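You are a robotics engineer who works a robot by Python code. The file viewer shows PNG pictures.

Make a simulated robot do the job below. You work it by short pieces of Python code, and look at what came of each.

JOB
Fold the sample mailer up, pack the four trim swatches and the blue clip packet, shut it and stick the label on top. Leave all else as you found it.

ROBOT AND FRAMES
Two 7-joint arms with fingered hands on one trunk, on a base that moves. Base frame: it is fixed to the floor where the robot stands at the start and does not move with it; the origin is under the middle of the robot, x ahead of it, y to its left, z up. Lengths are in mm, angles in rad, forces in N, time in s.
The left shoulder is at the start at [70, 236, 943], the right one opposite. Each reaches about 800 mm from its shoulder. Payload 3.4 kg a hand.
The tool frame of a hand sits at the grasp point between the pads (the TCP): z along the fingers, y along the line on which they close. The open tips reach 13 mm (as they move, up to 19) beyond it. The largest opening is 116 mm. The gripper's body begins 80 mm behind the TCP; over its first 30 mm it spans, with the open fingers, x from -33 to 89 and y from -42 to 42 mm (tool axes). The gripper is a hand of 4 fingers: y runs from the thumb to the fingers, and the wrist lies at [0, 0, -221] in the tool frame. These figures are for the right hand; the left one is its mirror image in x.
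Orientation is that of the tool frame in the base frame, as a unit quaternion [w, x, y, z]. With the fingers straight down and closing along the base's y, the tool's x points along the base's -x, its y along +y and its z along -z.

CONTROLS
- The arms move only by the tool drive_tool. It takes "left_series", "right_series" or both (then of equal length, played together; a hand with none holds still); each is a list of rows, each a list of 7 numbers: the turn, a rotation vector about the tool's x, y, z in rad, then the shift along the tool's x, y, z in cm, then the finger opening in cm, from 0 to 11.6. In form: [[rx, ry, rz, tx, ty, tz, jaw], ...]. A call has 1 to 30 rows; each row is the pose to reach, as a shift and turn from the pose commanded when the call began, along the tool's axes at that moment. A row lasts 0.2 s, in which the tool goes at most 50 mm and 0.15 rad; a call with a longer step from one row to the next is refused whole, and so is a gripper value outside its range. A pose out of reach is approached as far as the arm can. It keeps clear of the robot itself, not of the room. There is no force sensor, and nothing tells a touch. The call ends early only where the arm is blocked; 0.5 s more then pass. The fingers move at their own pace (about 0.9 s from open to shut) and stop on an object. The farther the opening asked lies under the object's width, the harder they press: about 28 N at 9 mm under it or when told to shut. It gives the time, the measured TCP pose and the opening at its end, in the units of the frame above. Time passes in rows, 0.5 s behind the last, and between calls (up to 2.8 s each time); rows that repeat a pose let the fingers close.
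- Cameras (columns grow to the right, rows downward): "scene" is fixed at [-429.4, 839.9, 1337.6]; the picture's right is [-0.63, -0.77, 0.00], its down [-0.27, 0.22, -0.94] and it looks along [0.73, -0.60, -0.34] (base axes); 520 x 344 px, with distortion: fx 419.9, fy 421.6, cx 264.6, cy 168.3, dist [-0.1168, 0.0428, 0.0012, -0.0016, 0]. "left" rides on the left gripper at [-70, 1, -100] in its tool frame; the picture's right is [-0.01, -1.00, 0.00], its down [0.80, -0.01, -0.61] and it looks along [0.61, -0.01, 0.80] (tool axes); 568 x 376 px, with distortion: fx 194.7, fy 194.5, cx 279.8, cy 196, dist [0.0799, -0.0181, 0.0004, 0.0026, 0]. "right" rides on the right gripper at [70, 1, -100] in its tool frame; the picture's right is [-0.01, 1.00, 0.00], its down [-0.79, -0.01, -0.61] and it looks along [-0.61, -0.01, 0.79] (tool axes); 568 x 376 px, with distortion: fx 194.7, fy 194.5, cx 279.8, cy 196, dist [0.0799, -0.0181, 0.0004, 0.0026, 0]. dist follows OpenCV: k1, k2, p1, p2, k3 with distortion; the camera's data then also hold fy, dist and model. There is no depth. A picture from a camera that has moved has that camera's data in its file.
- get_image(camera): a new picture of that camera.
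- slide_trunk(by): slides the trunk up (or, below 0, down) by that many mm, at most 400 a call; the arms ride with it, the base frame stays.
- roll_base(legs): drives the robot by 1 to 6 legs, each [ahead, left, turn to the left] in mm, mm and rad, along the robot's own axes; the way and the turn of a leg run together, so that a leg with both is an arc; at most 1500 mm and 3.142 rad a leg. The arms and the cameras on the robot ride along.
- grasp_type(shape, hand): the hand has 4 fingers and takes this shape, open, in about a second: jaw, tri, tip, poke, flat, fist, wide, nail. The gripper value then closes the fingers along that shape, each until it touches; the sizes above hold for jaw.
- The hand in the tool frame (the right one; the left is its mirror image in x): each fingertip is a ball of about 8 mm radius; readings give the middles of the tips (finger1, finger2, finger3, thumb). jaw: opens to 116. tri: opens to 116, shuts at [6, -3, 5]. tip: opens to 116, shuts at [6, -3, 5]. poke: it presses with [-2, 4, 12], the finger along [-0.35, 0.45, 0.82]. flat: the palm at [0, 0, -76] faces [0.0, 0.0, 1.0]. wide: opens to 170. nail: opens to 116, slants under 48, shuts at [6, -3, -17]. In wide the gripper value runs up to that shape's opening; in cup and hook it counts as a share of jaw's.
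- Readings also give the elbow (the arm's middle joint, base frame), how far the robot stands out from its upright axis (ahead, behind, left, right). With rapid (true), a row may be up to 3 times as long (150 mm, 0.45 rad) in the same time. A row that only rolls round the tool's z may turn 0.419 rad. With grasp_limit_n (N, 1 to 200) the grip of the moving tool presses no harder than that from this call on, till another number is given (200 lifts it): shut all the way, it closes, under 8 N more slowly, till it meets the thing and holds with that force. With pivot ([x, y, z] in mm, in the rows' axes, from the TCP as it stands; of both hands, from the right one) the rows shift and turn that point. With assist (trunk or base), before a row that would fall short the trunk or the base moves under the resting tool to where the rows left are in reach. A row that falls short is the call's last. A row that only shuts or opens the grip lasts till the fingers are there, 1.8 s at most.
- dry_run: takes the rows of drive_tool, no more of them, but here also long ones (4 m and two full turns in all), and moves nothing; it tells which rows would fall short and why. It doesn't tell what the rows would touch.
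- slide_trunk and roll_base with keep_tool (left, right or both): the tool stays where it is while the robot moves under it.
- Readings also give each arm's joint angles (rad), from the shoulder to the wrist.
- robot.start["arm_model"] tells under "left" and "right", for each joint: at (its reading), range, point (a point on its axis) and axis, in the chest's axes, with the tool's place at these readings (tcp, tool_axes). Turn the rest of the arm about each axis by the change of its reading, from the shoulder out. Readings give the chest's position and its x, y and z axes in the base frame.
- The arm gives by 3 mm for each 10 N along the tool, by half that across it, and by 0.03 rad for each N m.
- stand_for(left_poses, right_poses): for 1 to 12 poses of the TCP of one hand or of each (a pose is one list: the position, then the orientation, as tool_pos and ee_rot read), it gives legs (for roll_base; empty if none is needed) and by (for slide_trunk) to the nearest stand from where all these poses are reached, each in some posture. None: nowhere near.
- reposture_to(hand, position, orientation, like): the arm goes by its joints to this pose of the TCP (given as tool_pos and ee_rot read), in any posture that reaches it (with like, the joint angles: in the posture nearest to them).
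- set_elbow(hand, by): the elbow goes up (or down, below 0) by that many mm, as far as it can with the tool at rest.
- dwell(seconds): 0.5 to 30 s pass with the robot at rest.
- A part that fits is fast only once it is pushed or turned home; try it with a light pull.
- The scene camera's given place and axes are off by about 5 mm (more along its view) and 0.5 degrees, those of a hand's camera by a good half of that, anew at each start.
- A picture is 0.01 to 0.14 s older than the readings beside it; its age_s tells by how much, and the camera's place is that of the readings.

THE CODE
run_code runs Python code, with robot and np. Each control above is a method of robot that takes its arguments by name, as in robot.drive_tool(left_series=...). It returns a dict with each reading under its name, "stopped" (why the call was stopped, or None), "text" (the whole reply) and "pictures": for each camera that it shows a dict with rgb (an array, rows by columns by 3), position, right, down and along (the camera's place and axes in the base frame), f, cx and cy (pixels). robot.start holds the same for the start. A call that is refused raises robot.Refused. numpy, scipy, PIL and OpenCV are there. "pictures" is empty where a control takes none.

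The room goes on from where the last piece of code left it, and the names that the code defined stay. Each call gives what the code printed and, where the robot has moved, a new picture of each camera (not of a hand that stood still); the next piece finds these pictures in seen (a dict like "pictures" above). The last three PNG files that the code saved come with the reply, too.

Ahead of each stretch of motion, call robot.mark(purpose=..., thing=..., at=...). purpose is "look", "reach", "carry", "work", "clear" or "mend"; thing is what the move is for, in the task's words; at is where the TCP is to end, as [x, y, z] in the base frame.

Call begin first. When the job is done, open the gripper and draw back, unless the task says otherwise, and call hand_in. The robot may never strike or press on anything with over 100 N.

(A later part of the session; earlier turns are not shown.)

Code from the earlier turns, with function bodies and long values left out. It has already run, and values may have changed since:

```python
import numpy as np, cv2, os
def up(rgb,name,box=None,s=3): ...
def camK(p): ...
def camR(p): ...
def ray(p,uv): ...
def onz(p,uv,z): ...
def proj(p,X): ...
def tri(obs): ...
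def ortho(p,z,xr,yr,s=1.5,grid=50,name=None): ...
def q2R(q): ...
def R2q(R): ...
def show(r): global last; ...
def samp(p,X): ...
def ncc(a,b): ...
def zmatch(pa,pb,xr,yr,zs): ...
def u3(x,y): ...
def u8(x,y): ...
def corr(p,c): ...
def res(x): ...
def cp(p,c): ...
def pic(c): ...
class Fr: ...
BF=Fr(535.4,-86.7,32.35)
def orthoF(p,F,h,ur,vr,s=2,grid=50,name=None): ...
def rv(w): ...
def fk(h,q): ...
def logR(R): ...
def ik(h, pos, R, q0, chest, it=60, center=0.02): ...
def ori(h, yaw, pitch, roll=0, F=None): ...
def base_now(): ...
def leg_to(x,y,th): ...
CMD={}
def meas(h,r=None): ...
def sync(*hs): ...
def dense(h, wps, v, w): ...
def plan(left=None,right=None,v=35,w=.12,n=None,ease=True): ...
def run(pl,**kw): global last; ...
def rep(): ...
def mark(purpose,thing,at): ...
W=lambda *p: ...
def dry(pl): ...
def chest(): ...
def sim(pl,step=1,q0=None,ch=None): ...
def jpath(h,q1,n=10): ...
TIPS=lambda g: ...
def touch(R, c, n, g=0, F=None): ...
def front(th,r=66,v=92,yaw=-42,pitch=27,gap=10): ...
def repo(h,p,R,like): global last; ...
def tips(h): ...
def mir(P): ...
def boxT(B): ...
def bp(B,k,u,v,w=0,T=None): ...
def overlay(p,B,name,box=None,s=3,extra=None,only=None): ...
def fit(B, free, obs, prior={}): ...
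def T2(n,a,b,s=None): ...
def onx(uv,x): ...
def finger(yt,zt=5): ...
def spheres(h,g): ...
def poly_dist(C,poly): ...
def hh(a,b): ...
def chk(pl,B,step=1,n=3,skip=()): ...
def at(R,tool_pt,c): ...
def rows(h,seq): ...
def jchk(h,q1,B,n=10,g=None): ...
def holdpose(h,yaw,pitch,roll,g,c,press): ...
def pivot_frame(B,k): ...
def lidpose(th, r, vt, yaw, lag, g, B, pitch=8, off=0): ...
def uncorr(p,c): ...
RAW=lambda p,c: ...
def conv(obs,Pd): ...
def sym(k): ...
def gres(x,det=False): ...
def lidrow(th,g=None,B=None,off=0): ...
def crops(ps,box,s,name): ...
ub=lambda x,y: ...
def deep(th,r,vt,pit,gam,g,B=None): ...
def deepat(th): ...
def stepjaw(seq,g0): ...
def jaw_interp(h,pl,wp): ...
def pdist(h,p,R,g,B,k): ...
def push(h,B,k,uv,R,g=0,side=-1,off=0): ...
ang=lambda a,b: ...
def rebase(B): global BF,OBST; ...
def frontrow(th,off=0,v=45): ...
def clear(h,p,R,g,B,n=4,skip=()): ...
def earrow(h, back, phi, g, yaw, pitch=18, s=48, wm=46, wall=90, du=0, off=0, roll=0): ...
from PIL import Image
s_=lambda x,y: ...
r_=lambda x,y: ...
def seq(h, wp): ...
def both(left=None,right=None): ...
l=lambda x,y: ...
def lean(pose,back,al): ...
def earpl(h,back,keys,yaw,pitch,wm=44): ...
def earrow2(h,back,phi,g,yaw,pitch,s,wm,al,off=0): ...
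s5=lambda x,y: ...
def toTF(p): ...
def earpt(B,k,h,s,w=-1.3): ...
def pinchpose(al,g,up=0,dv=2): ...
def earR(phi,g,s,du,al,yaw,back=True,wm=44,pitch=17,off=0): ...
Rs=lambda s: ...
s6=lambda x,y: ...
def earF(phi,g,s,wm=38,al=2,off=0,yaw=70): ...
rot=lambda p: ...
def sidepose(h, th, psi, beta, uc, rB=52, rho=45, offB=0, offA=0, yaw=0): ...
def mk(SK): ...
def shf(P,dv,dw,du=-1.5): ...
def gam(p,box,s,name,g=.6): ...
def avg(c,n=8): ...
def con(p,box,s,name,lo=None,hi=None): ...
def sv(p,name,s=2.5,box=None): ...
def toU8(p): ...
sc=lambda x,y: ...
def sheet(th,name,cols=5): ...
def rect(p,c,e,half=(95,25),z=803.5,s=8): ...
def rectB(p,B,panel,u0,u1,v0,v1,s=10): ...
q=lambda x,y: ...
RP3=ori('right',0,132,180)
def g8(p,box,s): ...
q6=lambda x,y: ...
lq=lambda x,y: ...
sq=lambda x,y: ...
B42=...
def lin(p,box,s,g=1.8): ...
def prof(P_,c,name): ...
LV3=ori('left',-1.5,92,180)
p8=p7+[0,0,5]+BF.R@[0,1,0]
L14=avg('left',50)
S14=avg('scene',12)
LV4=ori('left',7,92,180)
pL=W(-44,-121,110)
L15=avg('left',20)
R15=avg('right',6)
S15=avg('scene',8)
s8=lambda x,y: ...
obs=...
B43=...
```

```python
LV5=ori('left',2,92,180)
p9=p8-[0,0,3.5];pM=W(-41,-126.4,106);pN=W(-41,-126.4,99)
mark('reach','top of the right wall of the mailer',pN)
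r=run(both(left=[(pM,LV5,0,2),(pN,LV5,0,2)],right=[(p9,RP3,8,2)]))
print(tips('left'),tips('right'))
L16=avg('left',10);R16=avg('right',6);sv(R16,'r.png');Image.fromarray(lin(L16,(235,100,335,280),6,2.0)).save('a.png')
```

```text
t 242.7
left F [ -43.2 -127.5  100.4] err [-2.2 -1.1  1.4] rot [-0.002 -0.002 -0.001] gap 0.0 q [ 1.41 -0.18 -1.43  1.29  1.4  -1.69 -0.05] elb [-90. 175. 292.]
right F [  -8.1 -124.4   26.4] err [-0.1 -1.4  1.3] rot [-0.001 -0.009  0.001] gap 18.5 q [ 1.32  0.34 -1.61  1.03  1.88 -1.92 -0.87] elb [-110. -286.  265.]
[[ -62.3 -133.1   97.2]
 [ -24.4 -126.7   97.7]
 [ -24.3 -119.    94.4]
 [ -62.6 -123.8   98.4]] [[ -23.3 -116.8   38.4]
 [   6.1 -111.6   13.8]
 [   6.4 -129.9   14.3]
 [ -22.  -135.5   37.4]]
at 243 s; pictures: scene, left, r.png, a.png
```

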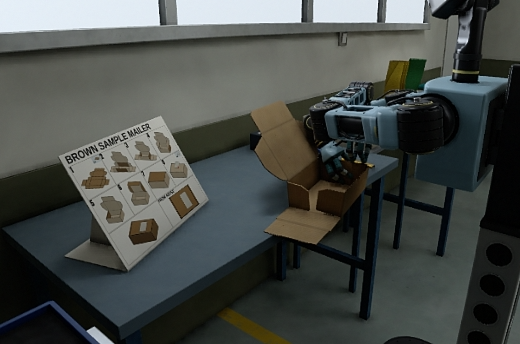

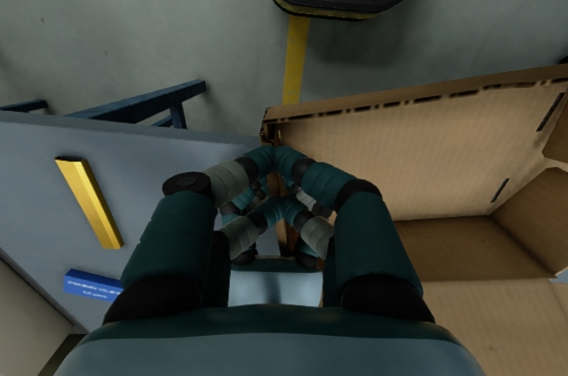

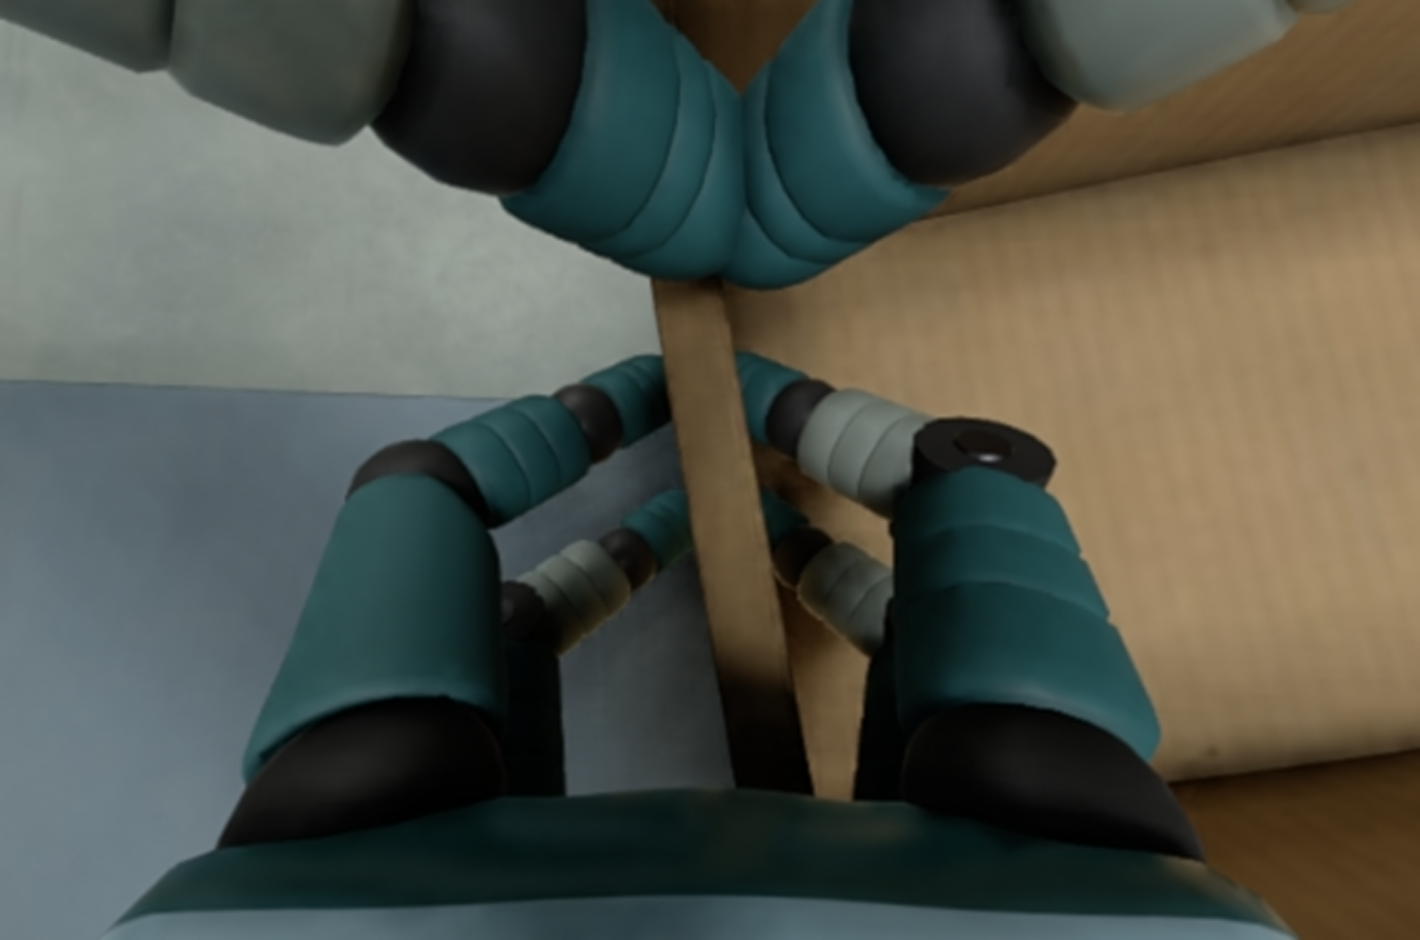

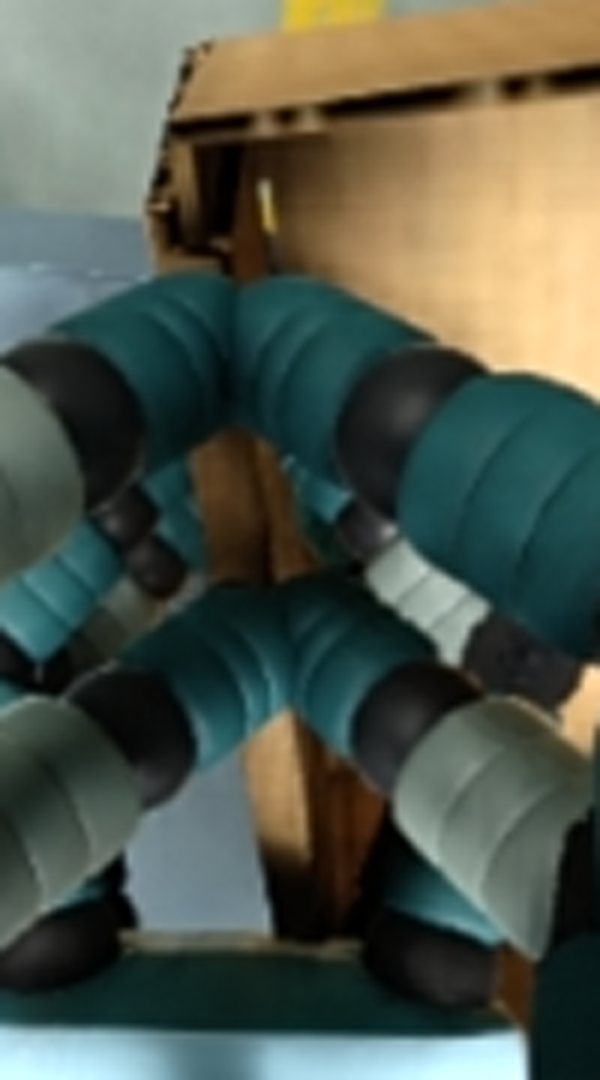

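```python
RP4=ori('right',8.5,130,180)
pO=W(-41,-126.0,95.5);p10=W(-8,-123,27)
pl=both(left=[(pO,LV5,0,2)],right=[(p9,RP3,8,2),(p9,RP3,17,2),(p10,RP4,17,3)]);dry(pl)
print(hh((pO,LV5,0),(p10,RP4,17)))
mark('work','right inner wall of the mailer: let it back inside the slots under a light press',p10)
r=run(pl)
print(tips('left'),tips('right'))
L17=avg('left',10);R17=avg('right',6);sv(R17,'r.png');Image.fromarray(lin(L17,(235,100,335,280),6,2.0)).save('a.png')
```

```text
rows 7 every row is in reach
(6, 'prob-', 'cam')
t 244.6
left F [ -41.9 -127.9   98.8] err [-0.9 -1.9  3.3] rot [-0.003 -0.    -0.   ] gap 0.0 q [ 1.41 -0.18 -1.43  1.3   1.4  -1.69 -0.05] elb [-90. 174. 292.]
right F [  -7.5 -123.5   25.4] err [ 0.5 -0.5 -1.6] rot [ 0.004  0.004 -0.001] gap 17.4 q [ 1.38  0.31 -1.7   1.06  1.89 -1.9  -0.97] elb [-111. -278.  275.]
[[ -61.  -134.1   95. ]
 [ -23.5 -128.8   94.5]
 [ -23.9 -118.2   91.3]
 [ -60.7 -124.4   94.8]] [[ -25.4 -114.    35. ]
 [   1.8 -105.7   10.3]
 [   7.2 -128.8   12.3]
 [ -21.3 -137.4   35. ]]
at 245 s; pictures: scene, right, r.png, a.png
```

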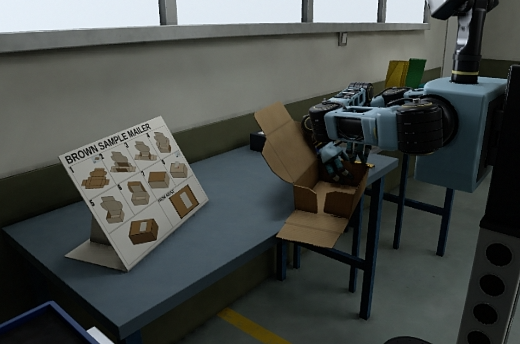

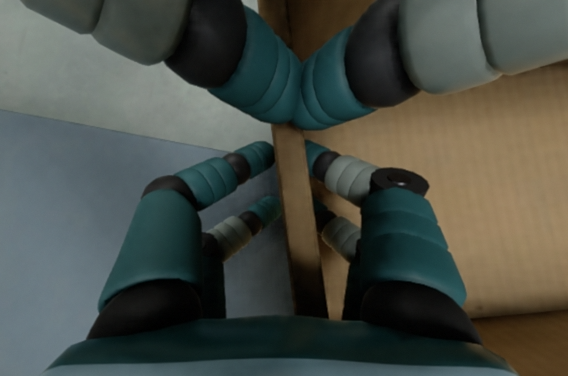

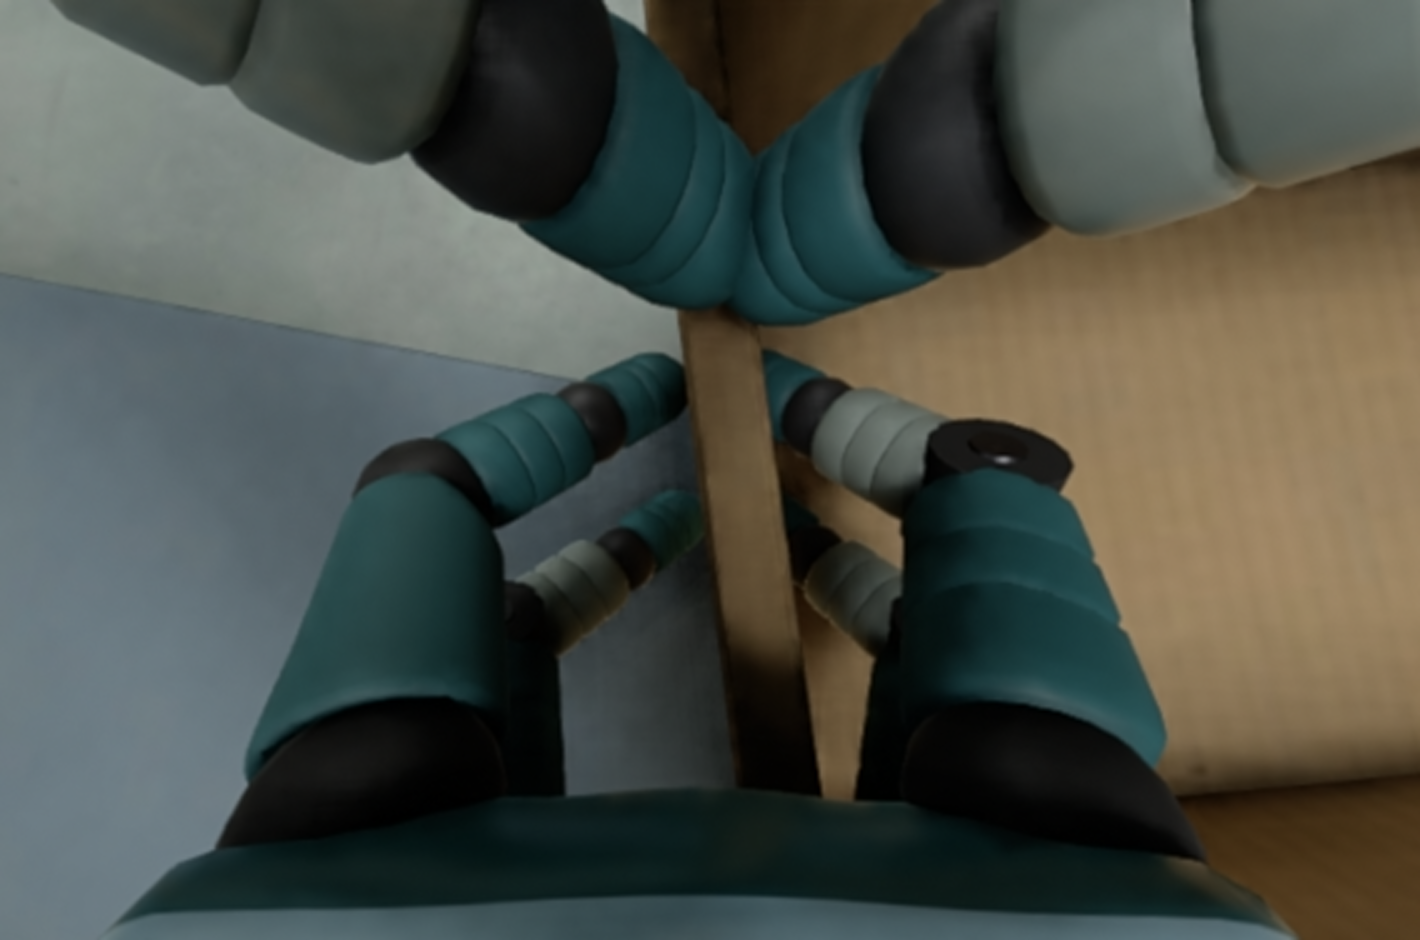

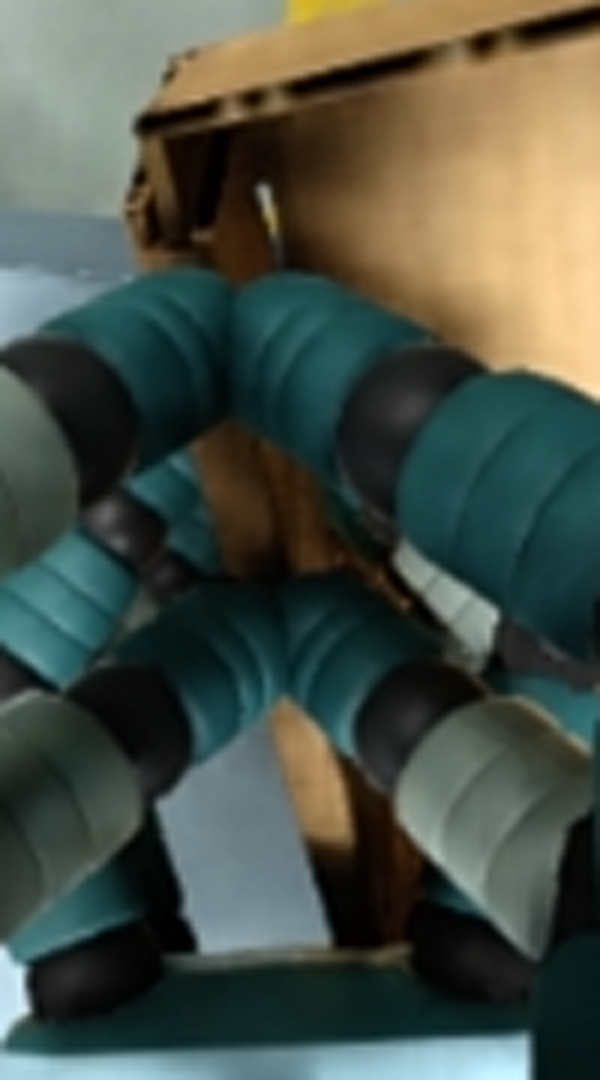

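```python
def rotz(pR,piv,deg,sh=(0,0,0)):
    Q=rv(np.array([0,0,np.radians(deg)]));return piv+Q@(pR[0]-piv)+BF.R@np.array(sh,float),Q@pR[1]
piv=W(-24,-126,0)
pq,Rq=rotz(CMD['right'],piv,-12.5)
LV6=ori('left',-3,92,180)
pP=W(-41,-124,105);pQ=W(-41,-122.5,101)
pl=both(left=[(pP,LV5,0,2),(pP,LV6,0,3),(pQ,LV6,0,1)],right=[(CMD['right'][0],CMD['right'][1],10,1),(pq,Rq,10,4)]);dry(pl)
print(hh((pQ,LV6,0),(pq,Rq,10)))
mark('mend','mailer: turn it back square to the table edge',pq)
r=run(pl)
print(tips('left'),tips('right'))
L18=avg('left',10);R18=avg('right',6);sv(R18,'r.png');Image.fromarray(lin(L18,(235,100,335,280),6,2.0)).save('a.png')
```

```text
rows 6 every row is in reach
(7, 'prob+', 'cam')
t 247.4
left F [ -42.8 -122.1  102.6] err [-1.8  0.4  1.6] rot [-0.001 -0.001  0.   ] gap 0.0 q [ 1.42 -0.16 -1.42  1.31  1.41 -1.7  -0.13] elb [-88. 180. 295.]
right F [  -8.9 -127.3   26.9] err [-1.2 -0.8 -0.1] rot [-0.002  0.005  0.01 ] gap 14.4 q [ 1.36  0.39 -1.66  1.1   1.94 -1.85 -0.81] elb [-116. -301.  272.]
[[ -62.3 -126.6   98.8]
 [ -23.8 -123.3   98.2]
 [ -24.  -113.7   96.7]
 [ -61.9 -117.6  100.1]] [[ -24.7 -115.7   36.6]
 [   4.3 -113.9   12.6]
 [   4.4 -134.4   13.6]
 [ -24.3 -138.    37.6]]
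at 247 s; pictures: scene, right, left, r.png, a.png
```

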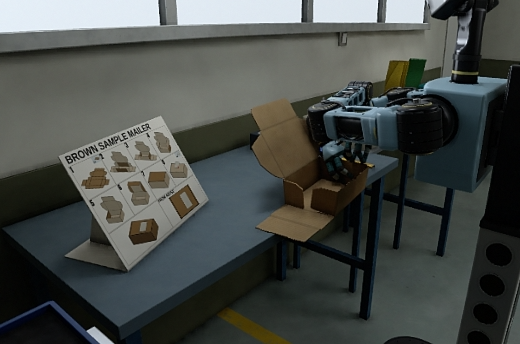

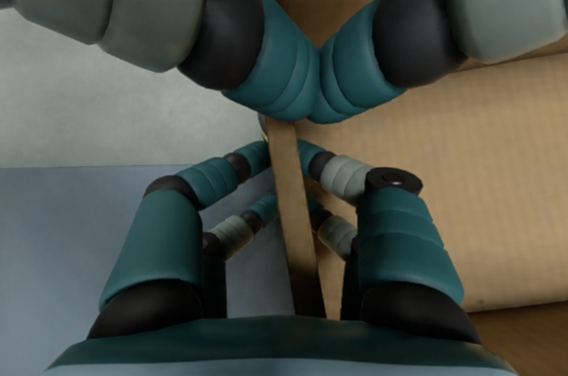

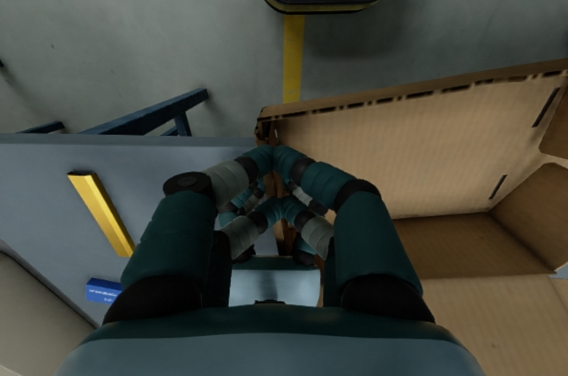

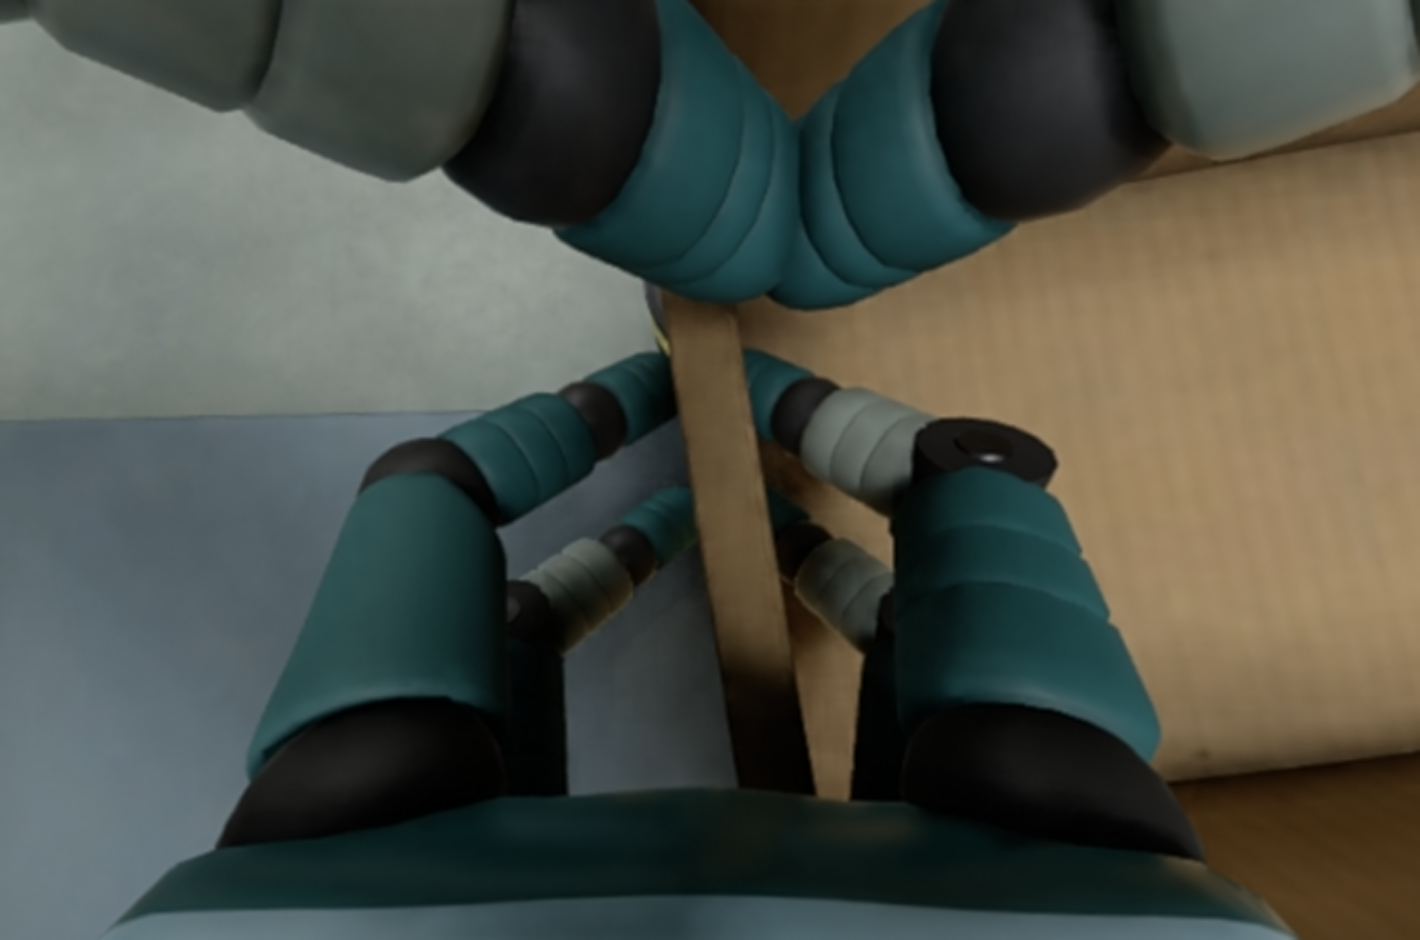

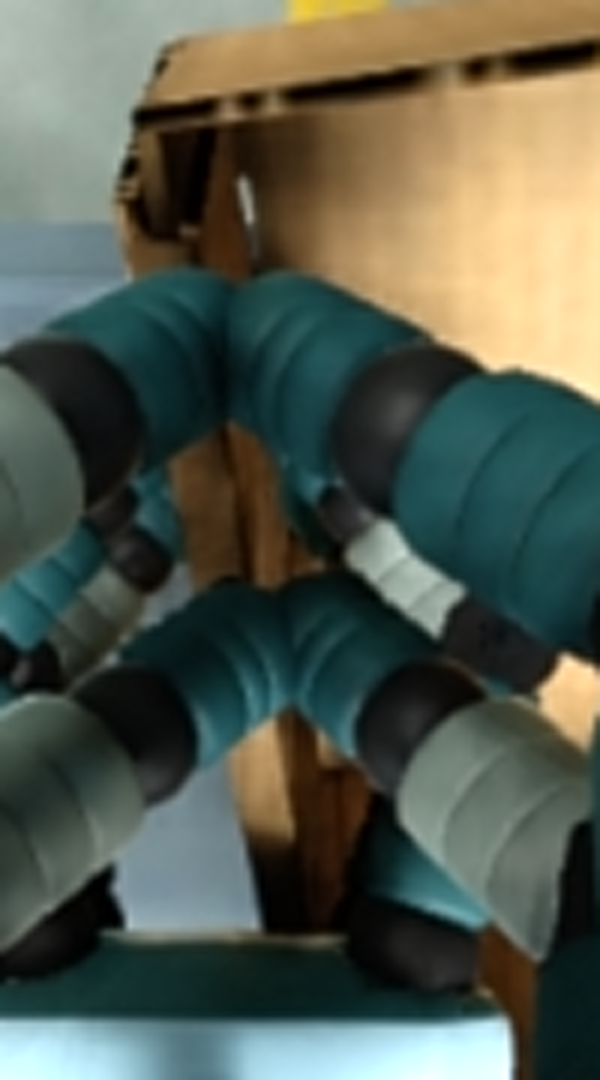

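```python
pR_=W(-41,-126.2,101);pS=W(-41,-126.2,95.5)
pq2=pq+[0,0,1]
pl=both(left=[(pR_,LV6,0,1),(pS,LV6,0,2)],right=[(pq,Rq,10,3),(pq2,Rq,23,3)])
mark('work','right inner wall of the mailer: let it back inside the slots under a light press',pS)
r=run(pl)
print(tips('left'),tips('right'))
L19=avg('left',10);R19=avg('right',6);sv(R19,'r.png');Image.fromarray(lin(L19,(235,100,335,280),6,2.0)).save('a.png')
```

```text
t 249.3
left F [ -43.5 -127.2   99. ] err [-2.5 -1.   3.5] rot [-0.002  0.004  0.   ] gap 0.0 q [ 1.41 -0.18 -1.43  1.29  1.4  -1.69 -0.14] elb [-94. 172. 290.]
right F [  -8.6 -127.    27.1] err [-0.8 -0.5 -0.9] rot [-0.002 -0.002  0.006] gap 21.8 q [ 1.36  0.39 -1.66  1.1   1.94 -1.85 -0.8 ] elb [-116. -301.  272.]
[[ -63.  -131.7   95.3]
 [ -24.3 -128.5   96.5]
 [ -24.7 -118.8   93. ]
 [ -62.6 -122.7   96.5]] [[ -24.9 -111.7   36.6]
 [   4.9 -108.2   12.3]
 [   4.2 -139.2   13.2]
 [ -24.5 -140.5   37.4]]
at 249 s; pictures: scene, right, left, r.png, a.png
```

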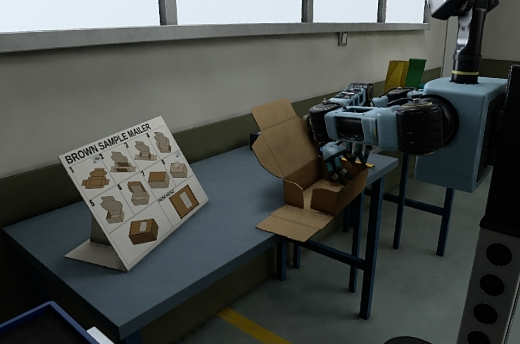

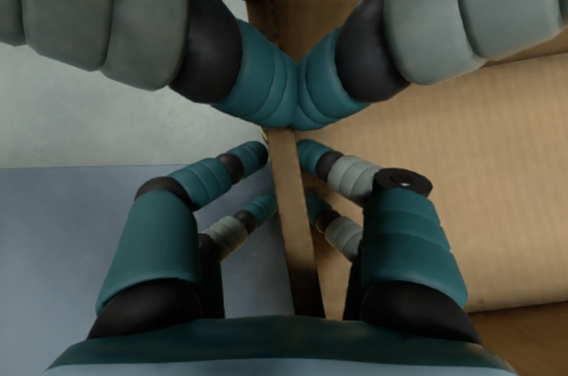

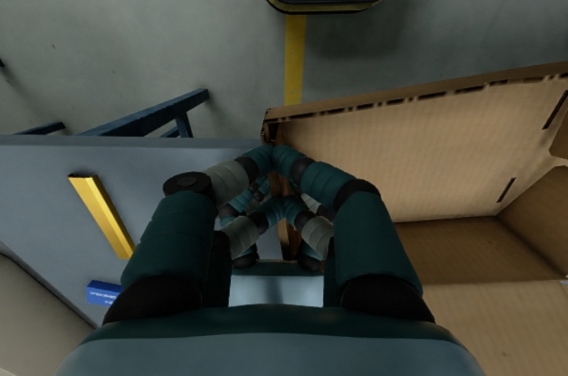

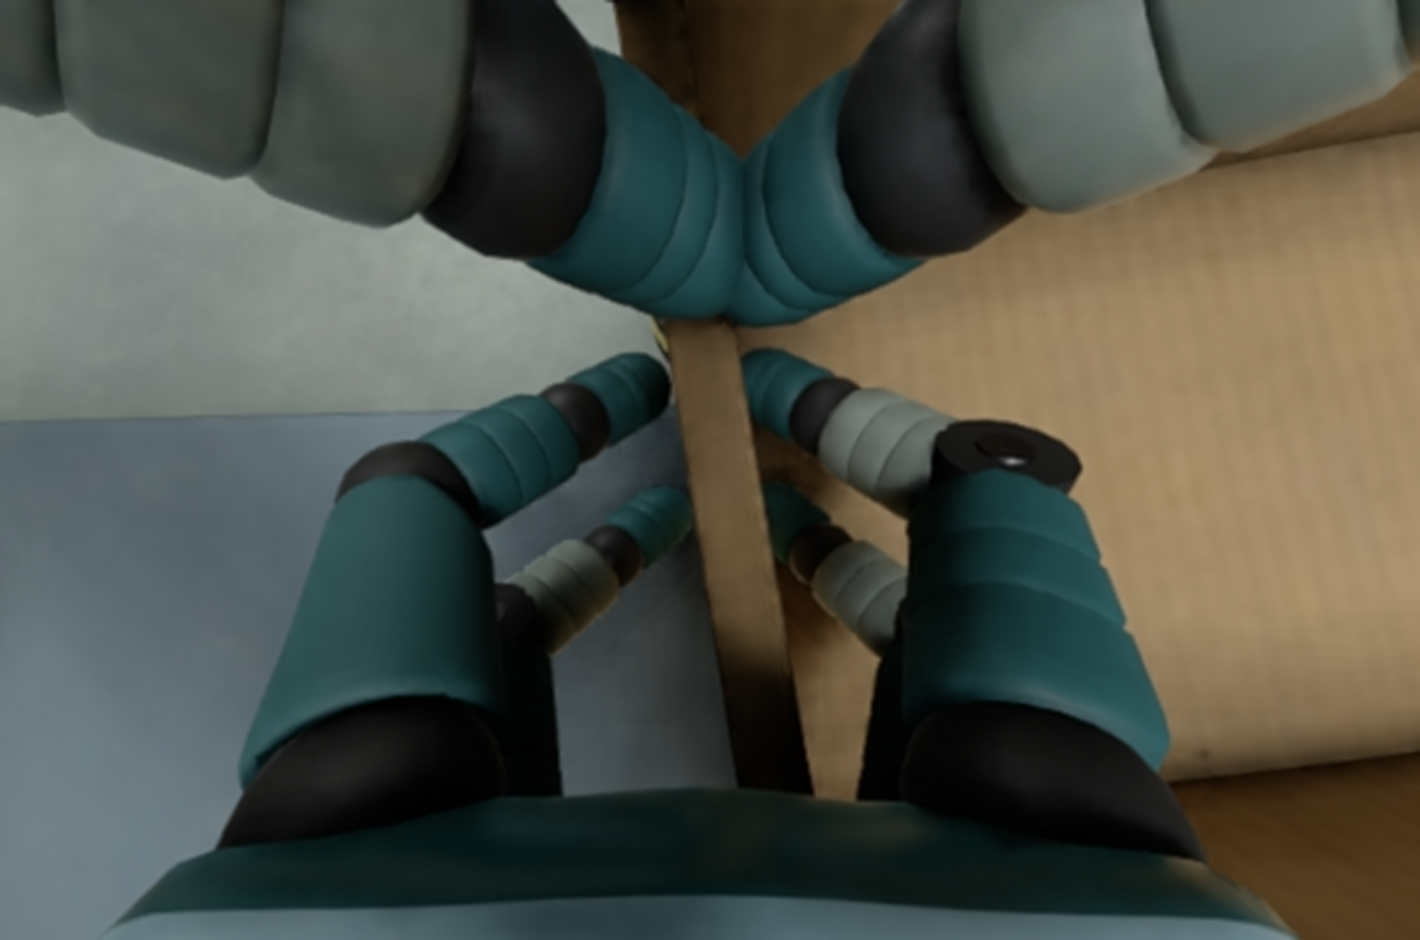

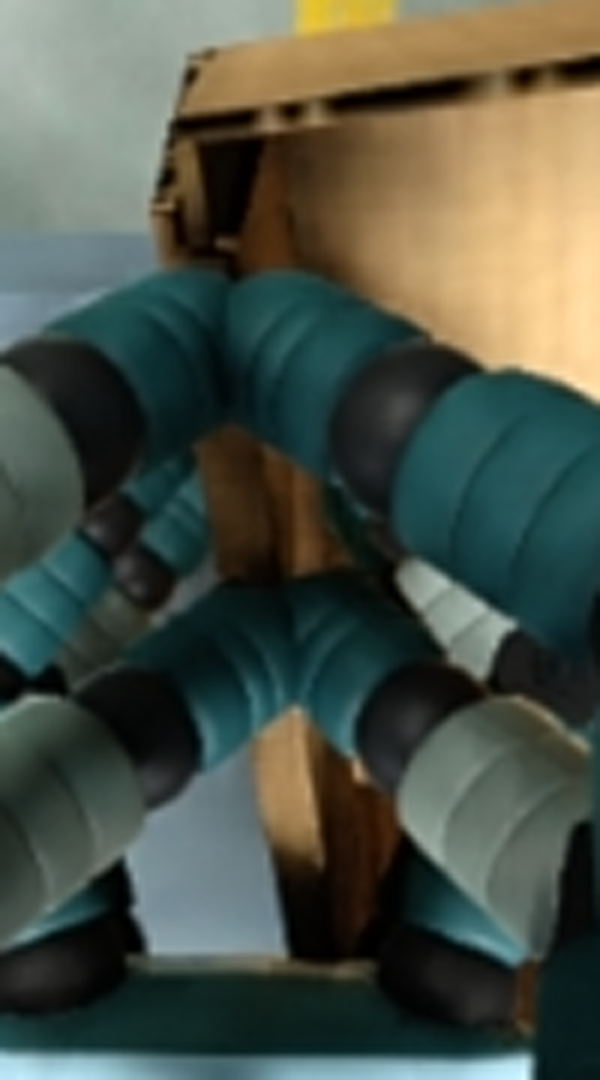

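```python
pT=W(-41,-125.8,86)
mark('work','right inner wall of the mailer: press its top down so the tabs drop in',pT)
r=run(both(left=[(pT,LV6,0,3)]))
print(tips('left'));h0=BF.l(meas('left')[0])[2];La=avg('left',6);Ra=avg('right',3)
ok=h0-86>6
if ok:
    mark('work','right inner wall of the mailer: press it out so the tabs slide into their slots',pq2)
    r=run(both(right=[(pq2,Rq,g,1) for g in (19.5,16,12.5,9,9)]))
    print(tips('left'),tips('right'),'left sank',h0-BF.l(meas('left')[0])[2]);print([l for l in r['text'].split('\n') if 'click' in l.lower() or 'sound' in l.lower() or 'hear' in l.lower()])
L20=avg('left',20);R20=avg('right',6);sv(R20,'r.png')
Image.fromarray(np.concatenate([lin(x,(250,105,300,165),10,2.5) for x in (L19,La,L20)],1)).save('a.png')
```

```text
t 250.5
left F [ -43.4 -126.7   96.2] err [-2.4 -0.9 10.2] rot [-0.008 -0.006 -0.002] gap 0.0 q [ 1.4  -0.18 -1.43  1.29  1.4  -1.68 -0.14] elb [-91. 175. 290.]
right F [  -9.1 -127.4   28.8] err [-1.3 -0.9  0.8] rot [-0.    -0.002  0.005] gap 21.5 q [ 1.36  0.39 -1.66  1.09  1.94 -1.85 -0.81] elb [-113. -300.  271.]
[[ -62.4 -131.4   92.5]
 [ -23.8 -128.1   94.3]
 [ -24.1 -115.7   89.4]
 [ -62.1 -119.5   92.5]]
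t 251.9
left F [ -43.1 -127.7   95.8] err [-2.1 -1.9  9.8] rot [-0.006 -0.01  -0.002] gap 0.0 q [ 1.4  -0.18 -1.43  1.29  1.39 -1.68 -0.14] elb [-91. 175. 290.]
right F [  -9.1 -127.3   28.5] err [-1.4 -0.8  0.5] rot [-0.    -0.002  0.005] gap 16.4 q [ 1.36  0.39 -1.65  1.1   1.94 -1.85 -0.8 ] elb [-115. -301.  271.]
[[ -62.4 -132.7   92.1]
 [ -24.6 -126.8   94.3]
 [ -23.8 -116.7   89.1]
 [ -62.3 -121.8   92.3]] [[ -24.3 -117.6   38.9]
 [   3.9 -115.5   14.3]
 [   3.6 -136.    15.3]
 [ -24.8 -137.3   38.9]] left sank 0.40000000000009095
[]
at 252 s; pictures: scene, right, r.png, a.png
```

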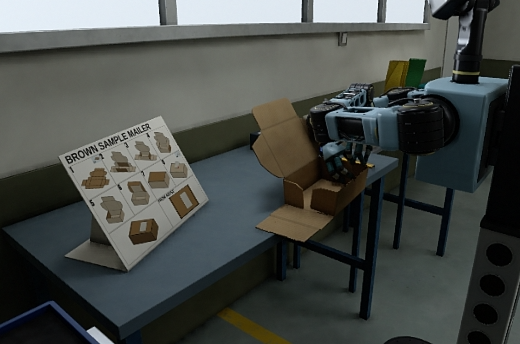

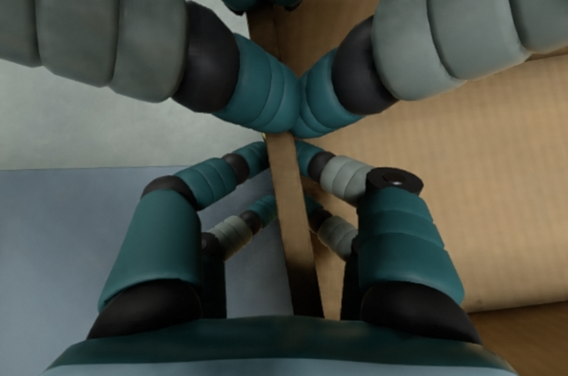

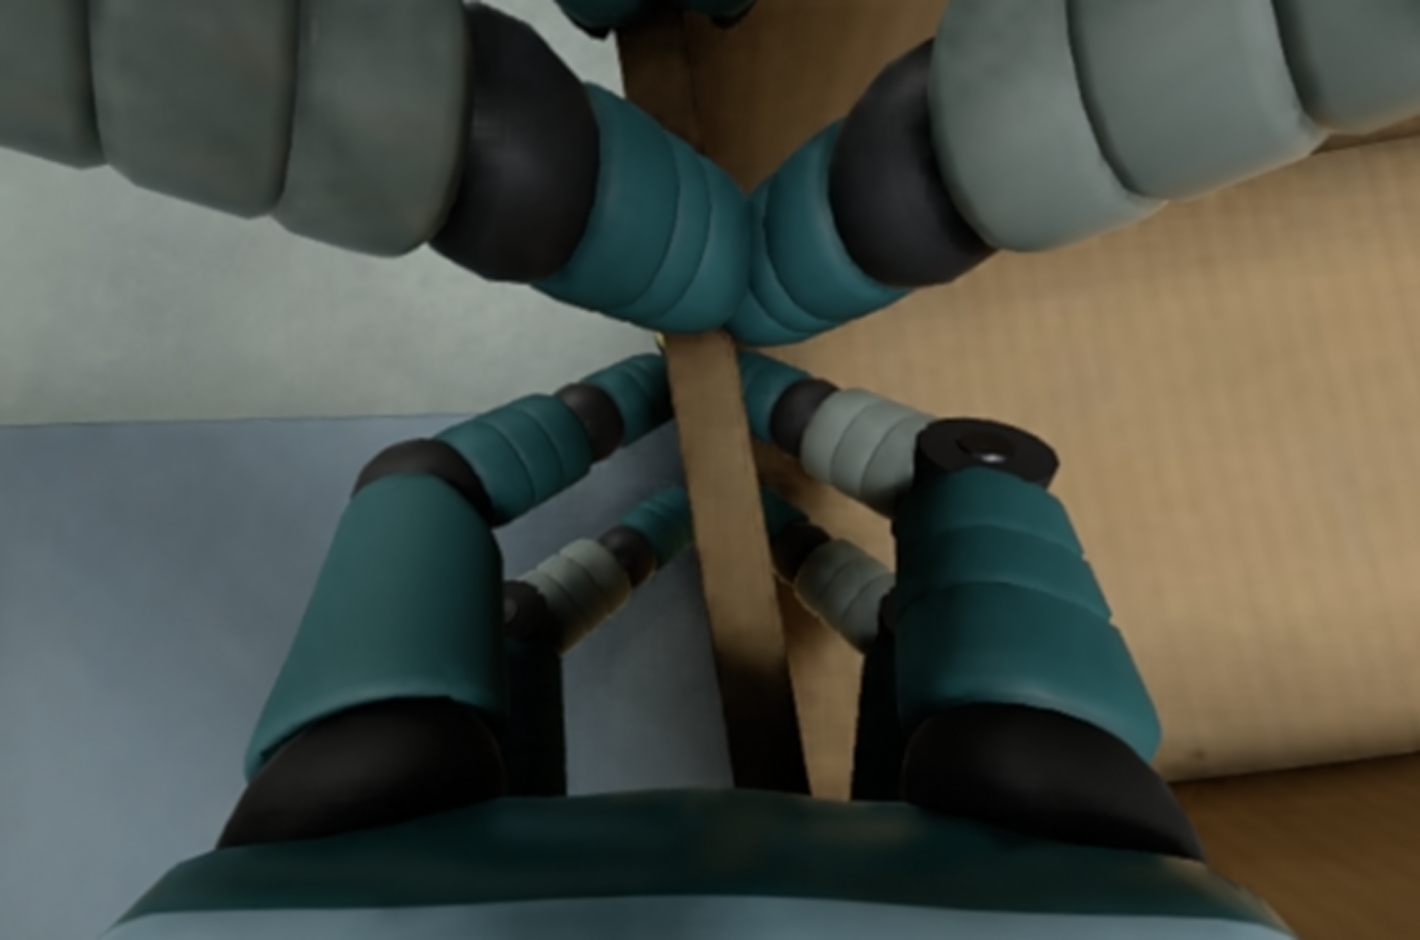

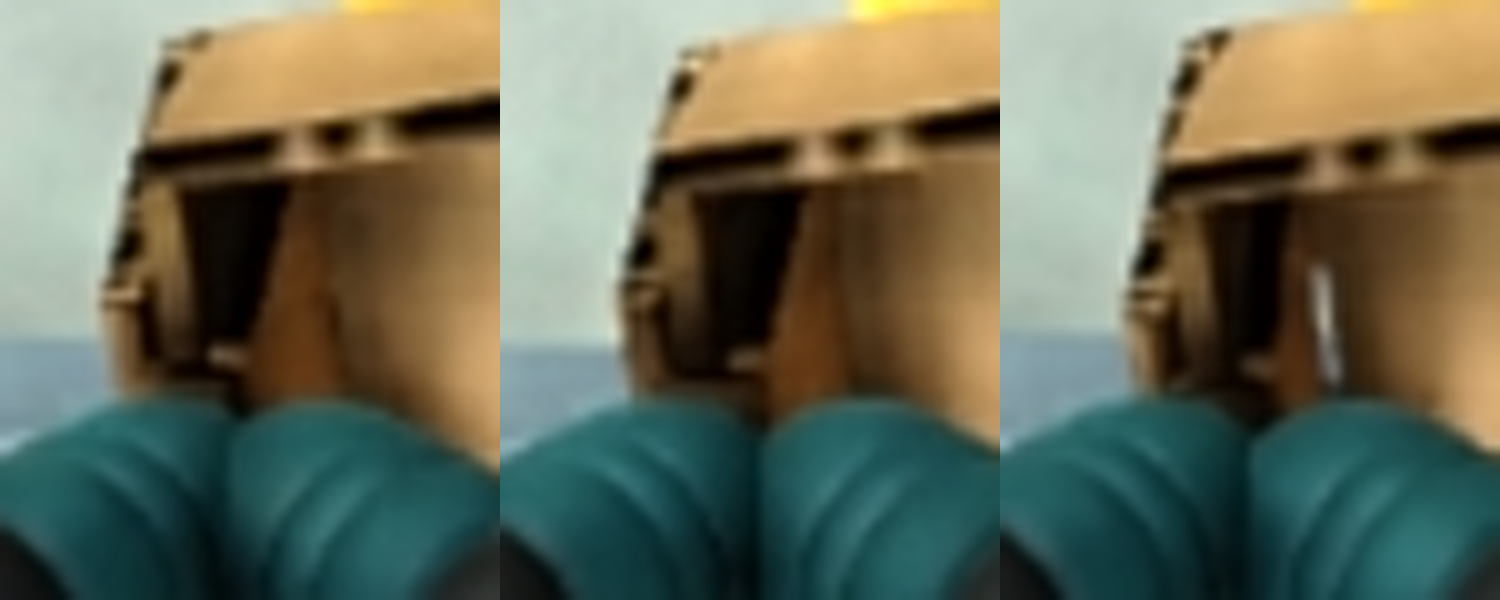

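```python
pU=W(-41,-125.3,80)
mark('work','right inner wall of the mailer: press its top down so the tabs drop in',pU)
r=run(both(left=[(pT,LV6,0,2),(pU,LV6,0,3)],right=[(pq2,Rq,23,5)]))
print(tips('left'),tips('right'),'left sank',h0-BF.l(meas('left')[0])[2]);print([l for l in r['text'].split('\n') if 'click' in l.lower() or 'sound' in l.lower() or 'hear' in l.lower()])
L21=avg('left',20);R21=avg('right',6);sv(R21,'r.png')
Image.fromarray(np.concatenate([lin(x,(250,105,300,165),10,2.5) for x in (L16,L20,L21)],1)).save('a.png')
def light(p,rows=(132,133,134,135,136,137)):
    a=p['rgb'][...,2].astype(float);return [np.round(a[y,272:290]).astype(int).tolist() for y in rows[1::2]]
for x in (L14,L16,L18,L20,L21): print(light(x))
```

```text
t 253.7
left F [ -43.4 -127.6   96.2] err [-2.4 -2.3 16.2] rot [-0.011 -0.011 -0.004] gap 0.0 q [ 1.4  -0.18 -1.44  1.29  1.39 -1.68 -0.14] elb [-91. 175. 290.]
right F [ -10.1 -127.2   28.6] err [-2.4 -0.6  0.6] rot [-0.005 -0.001  0.009] gap 21.4 q [ 1.36  0.39 -1.66  1.09  1.94 -1.86 -0.81] elb [-115. -299.  271.]
[[ -62.7 -132.5   92.5]
 [ -24.2 -125.3   95.9]
 [ -24.1 -116.6   89.4]
 [ -62.  -120.2   92.2]] [[ -24.8 -112.6   39.6]
 [   3.4 -110.    14.2]
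 [   2.7 -137.6   15.3]
 [ -25.7 -141.    38.9]] left sank 0.0
[]
[[6, 6, 7, 7, 7, 7, 8, 9, 10, 10, 12, 12, 12, 13, 15, 16, 17, 17], [6, 6, 6, 7, 7, 7, 7, 8, 9, 11, 12, 14, 15, 16, 17, 19, 19, 20], [5, 6, 6, 7, 7, 7, 9, 10, 11, 12, 15, 16, 17, 19, 21, 22, 23, 24]]
[[0, 0, 3, 7, 6, 4, 24, 54, 14, 6, 11, 14, 18, 20, 21, 22, 22, 24], [0, 0, 5, 7, 5, 0, 8, 45, 20, 7, 11, 14, 18, 21, 22, 23, 25, 26], [0, 0, 6, 7, 6, 1, 4, 36, 30, 13, 15, 17, 21, 24, 25, 26, 28, 30]]
[[6, 7, 14, 50, 63, 23, 11, 11, 12, 15, 16, 18, 18, 20, 21, 24, 27, 30], [6, 6, 6, 27, 69, 32, 14, 13, 14, 16, 18, 19, 20, 22, 24, 27, 31, 34], [6, 8, 8, 13, 38, 26, 15, 14, 14, 16, 19, 21, 23, 24, 26, 29, 33, 36]]
[[0, 3, 2, 0, 0, 0, 6, 7, 9, 32, 44, 16, 9, 9, 10, 13, 15, 17], [0, 2, 1, 0, 0, 0, 4, 6, 8, 30, 54, 19, 9, 9, 10, 13, 16, 19], [1, 2, 1, 0, 0, 0, 6, 7, 7, 23, 58, 22, 7, 8, 9, 12, 16, 19]]
[[8, 0, 1, 2, 1, 0, 0, 0, 10, 7, 8, 15, 10, 9, 7, 8, 11, 13], [14, 0, 1, 2, 1, 0, 0, 0, 13, 8, 7, 5, 8, 10, 9, 8, 11, 13], [12, 0, 0, 2, 0, 0, 0, 0, 12, 7, 5, 4, 6, 9, 8, 7, 8, 12]]
at 254 s; pictures: scene, right, r.png, a.png
```

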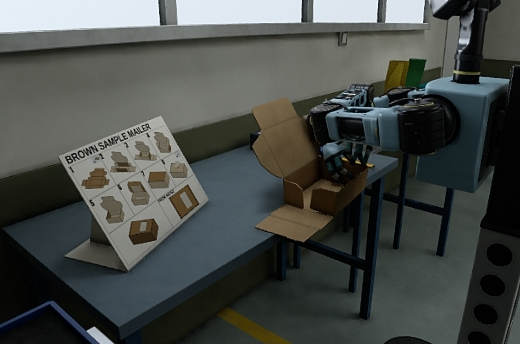

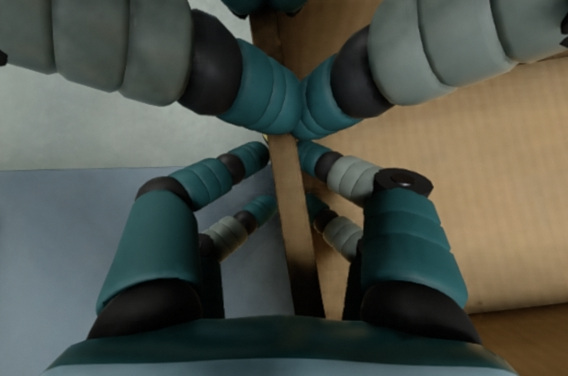

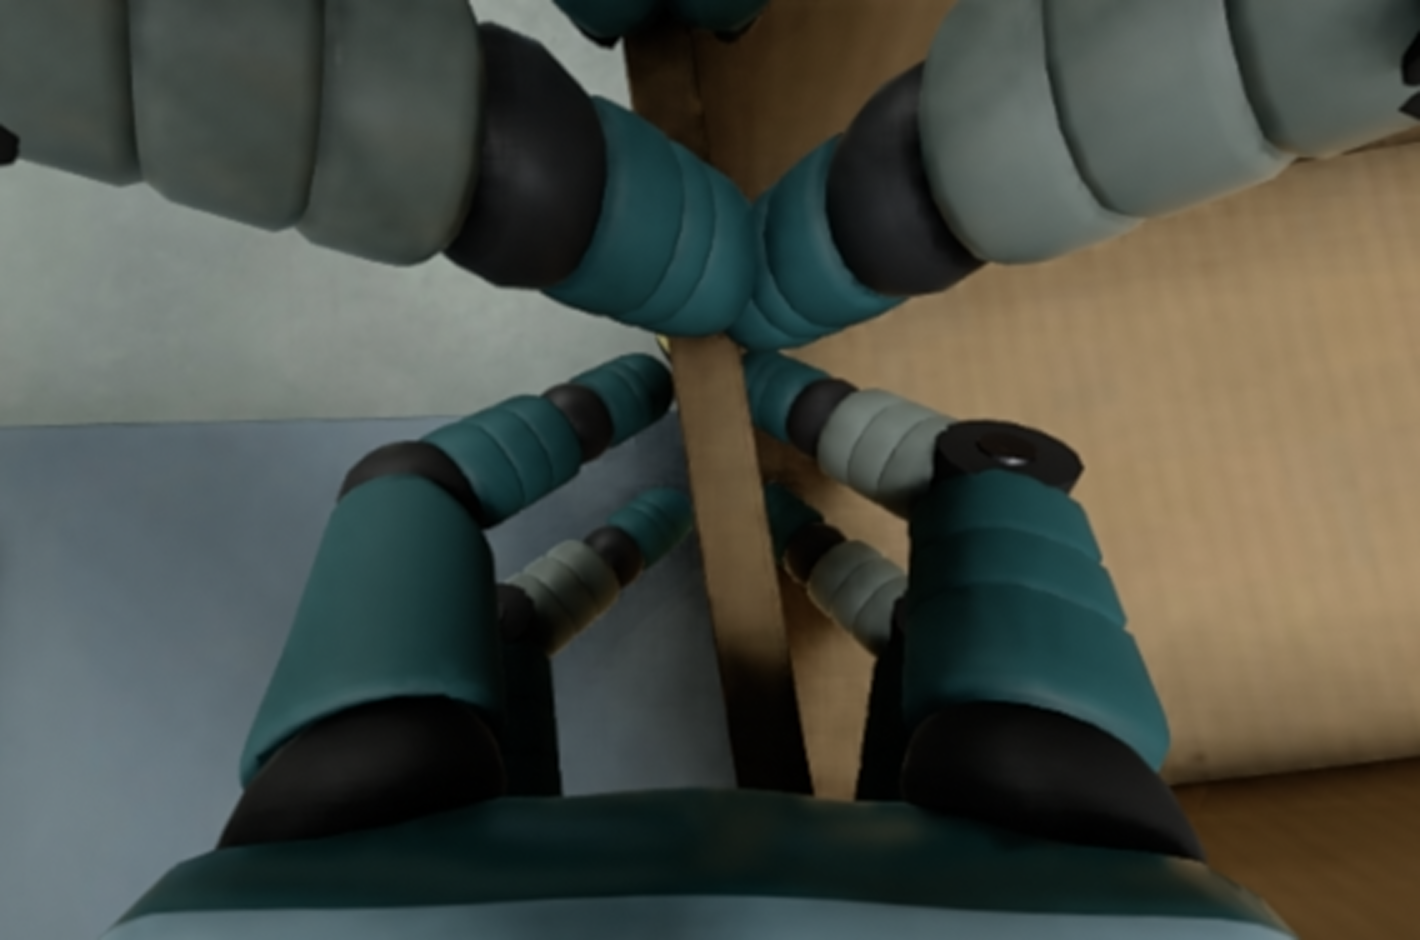

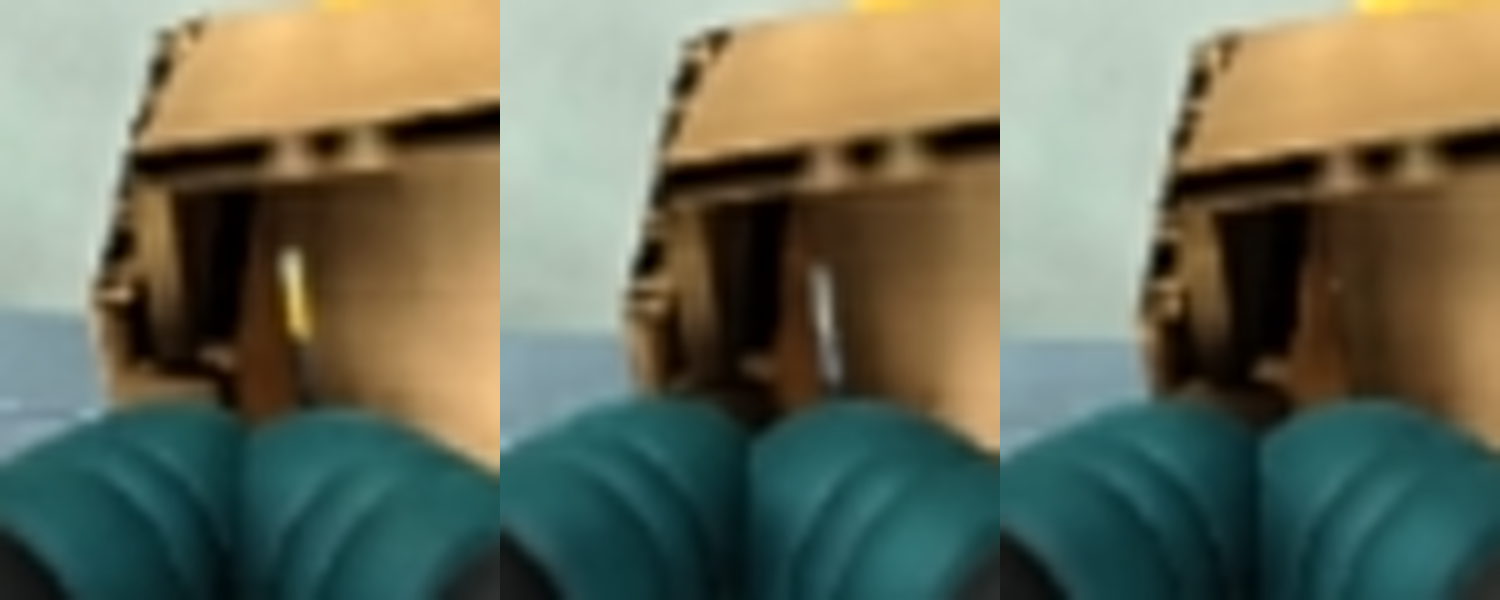

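```python
print([BF.l(onz(R21,r_(*q_),802+88)).round(1) for q_ in [(745,370),(765,520),(790,680)]],[BF.l(onz(R21,r_(*q_),802+86)).round(1) for q_ in [(676,370),(698,520),(722,680)]])
B44=dict(B43,x=-2,y=2,z=2.3,rz=4.5,lid=-28)
overlay(toU8(L21),B44,'l.png',s=2.5)
def rtop(pitch,u,v,w,yaw=4.5):
    R_=ori('right',yaw,pitch,180);return W(u,v,w)-R_@np.array([-19,-5,5]),R_   # lower outer ball at u,v,w
for pit in(112,118,124):
    pe,Re=rtop(pit,58,-120.5,96)
    pl=plan(right=[(W(-2,-127,40),Rq,40,20),(W(14,-125,68),ori('right',0,128,180),40,25),(W(32,-119,114),ori('right',3,(pit+124)/2,180),30,25),(pe+[0,0,12],Re,0,15)])
    print(pit,BF.l(pe).round(1));dry(pl)
    print([hh((*meas('left'),0),x)[0] for x in pl['right']],hh((*meas('left'),0),(pe,Re,0)))
```

```text
[array([ -17.3, -120.2,   88. ]), array([   1.6, -119.1,   88. ]), array([  21.1, -117.6,   88. ])] [array([ -18.5, -128.9,   86. ]), array([   1.1, -127.4,   86. ]), array([  21.4, -125.8,   86. ])]
112 [  41.9 -116.8  107.8]
rows 6 every row is in reach
[9, 6, 8, 3, 1, -1] (-1, 'flange', 'cam')
118 [  43.2 -116.6  109.3]
rows 6 every row is in reach
[9, 6, 10, 7, 10, 12] (13, 'flange', 'cam')
124 [  44.7 -116.5  110.8]
rows 6 every row is in reach
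[9, 6, 11, 12, 20, 26] (27, 'flange', 'cam')
at 254 s; pictures: scene, l.png
```

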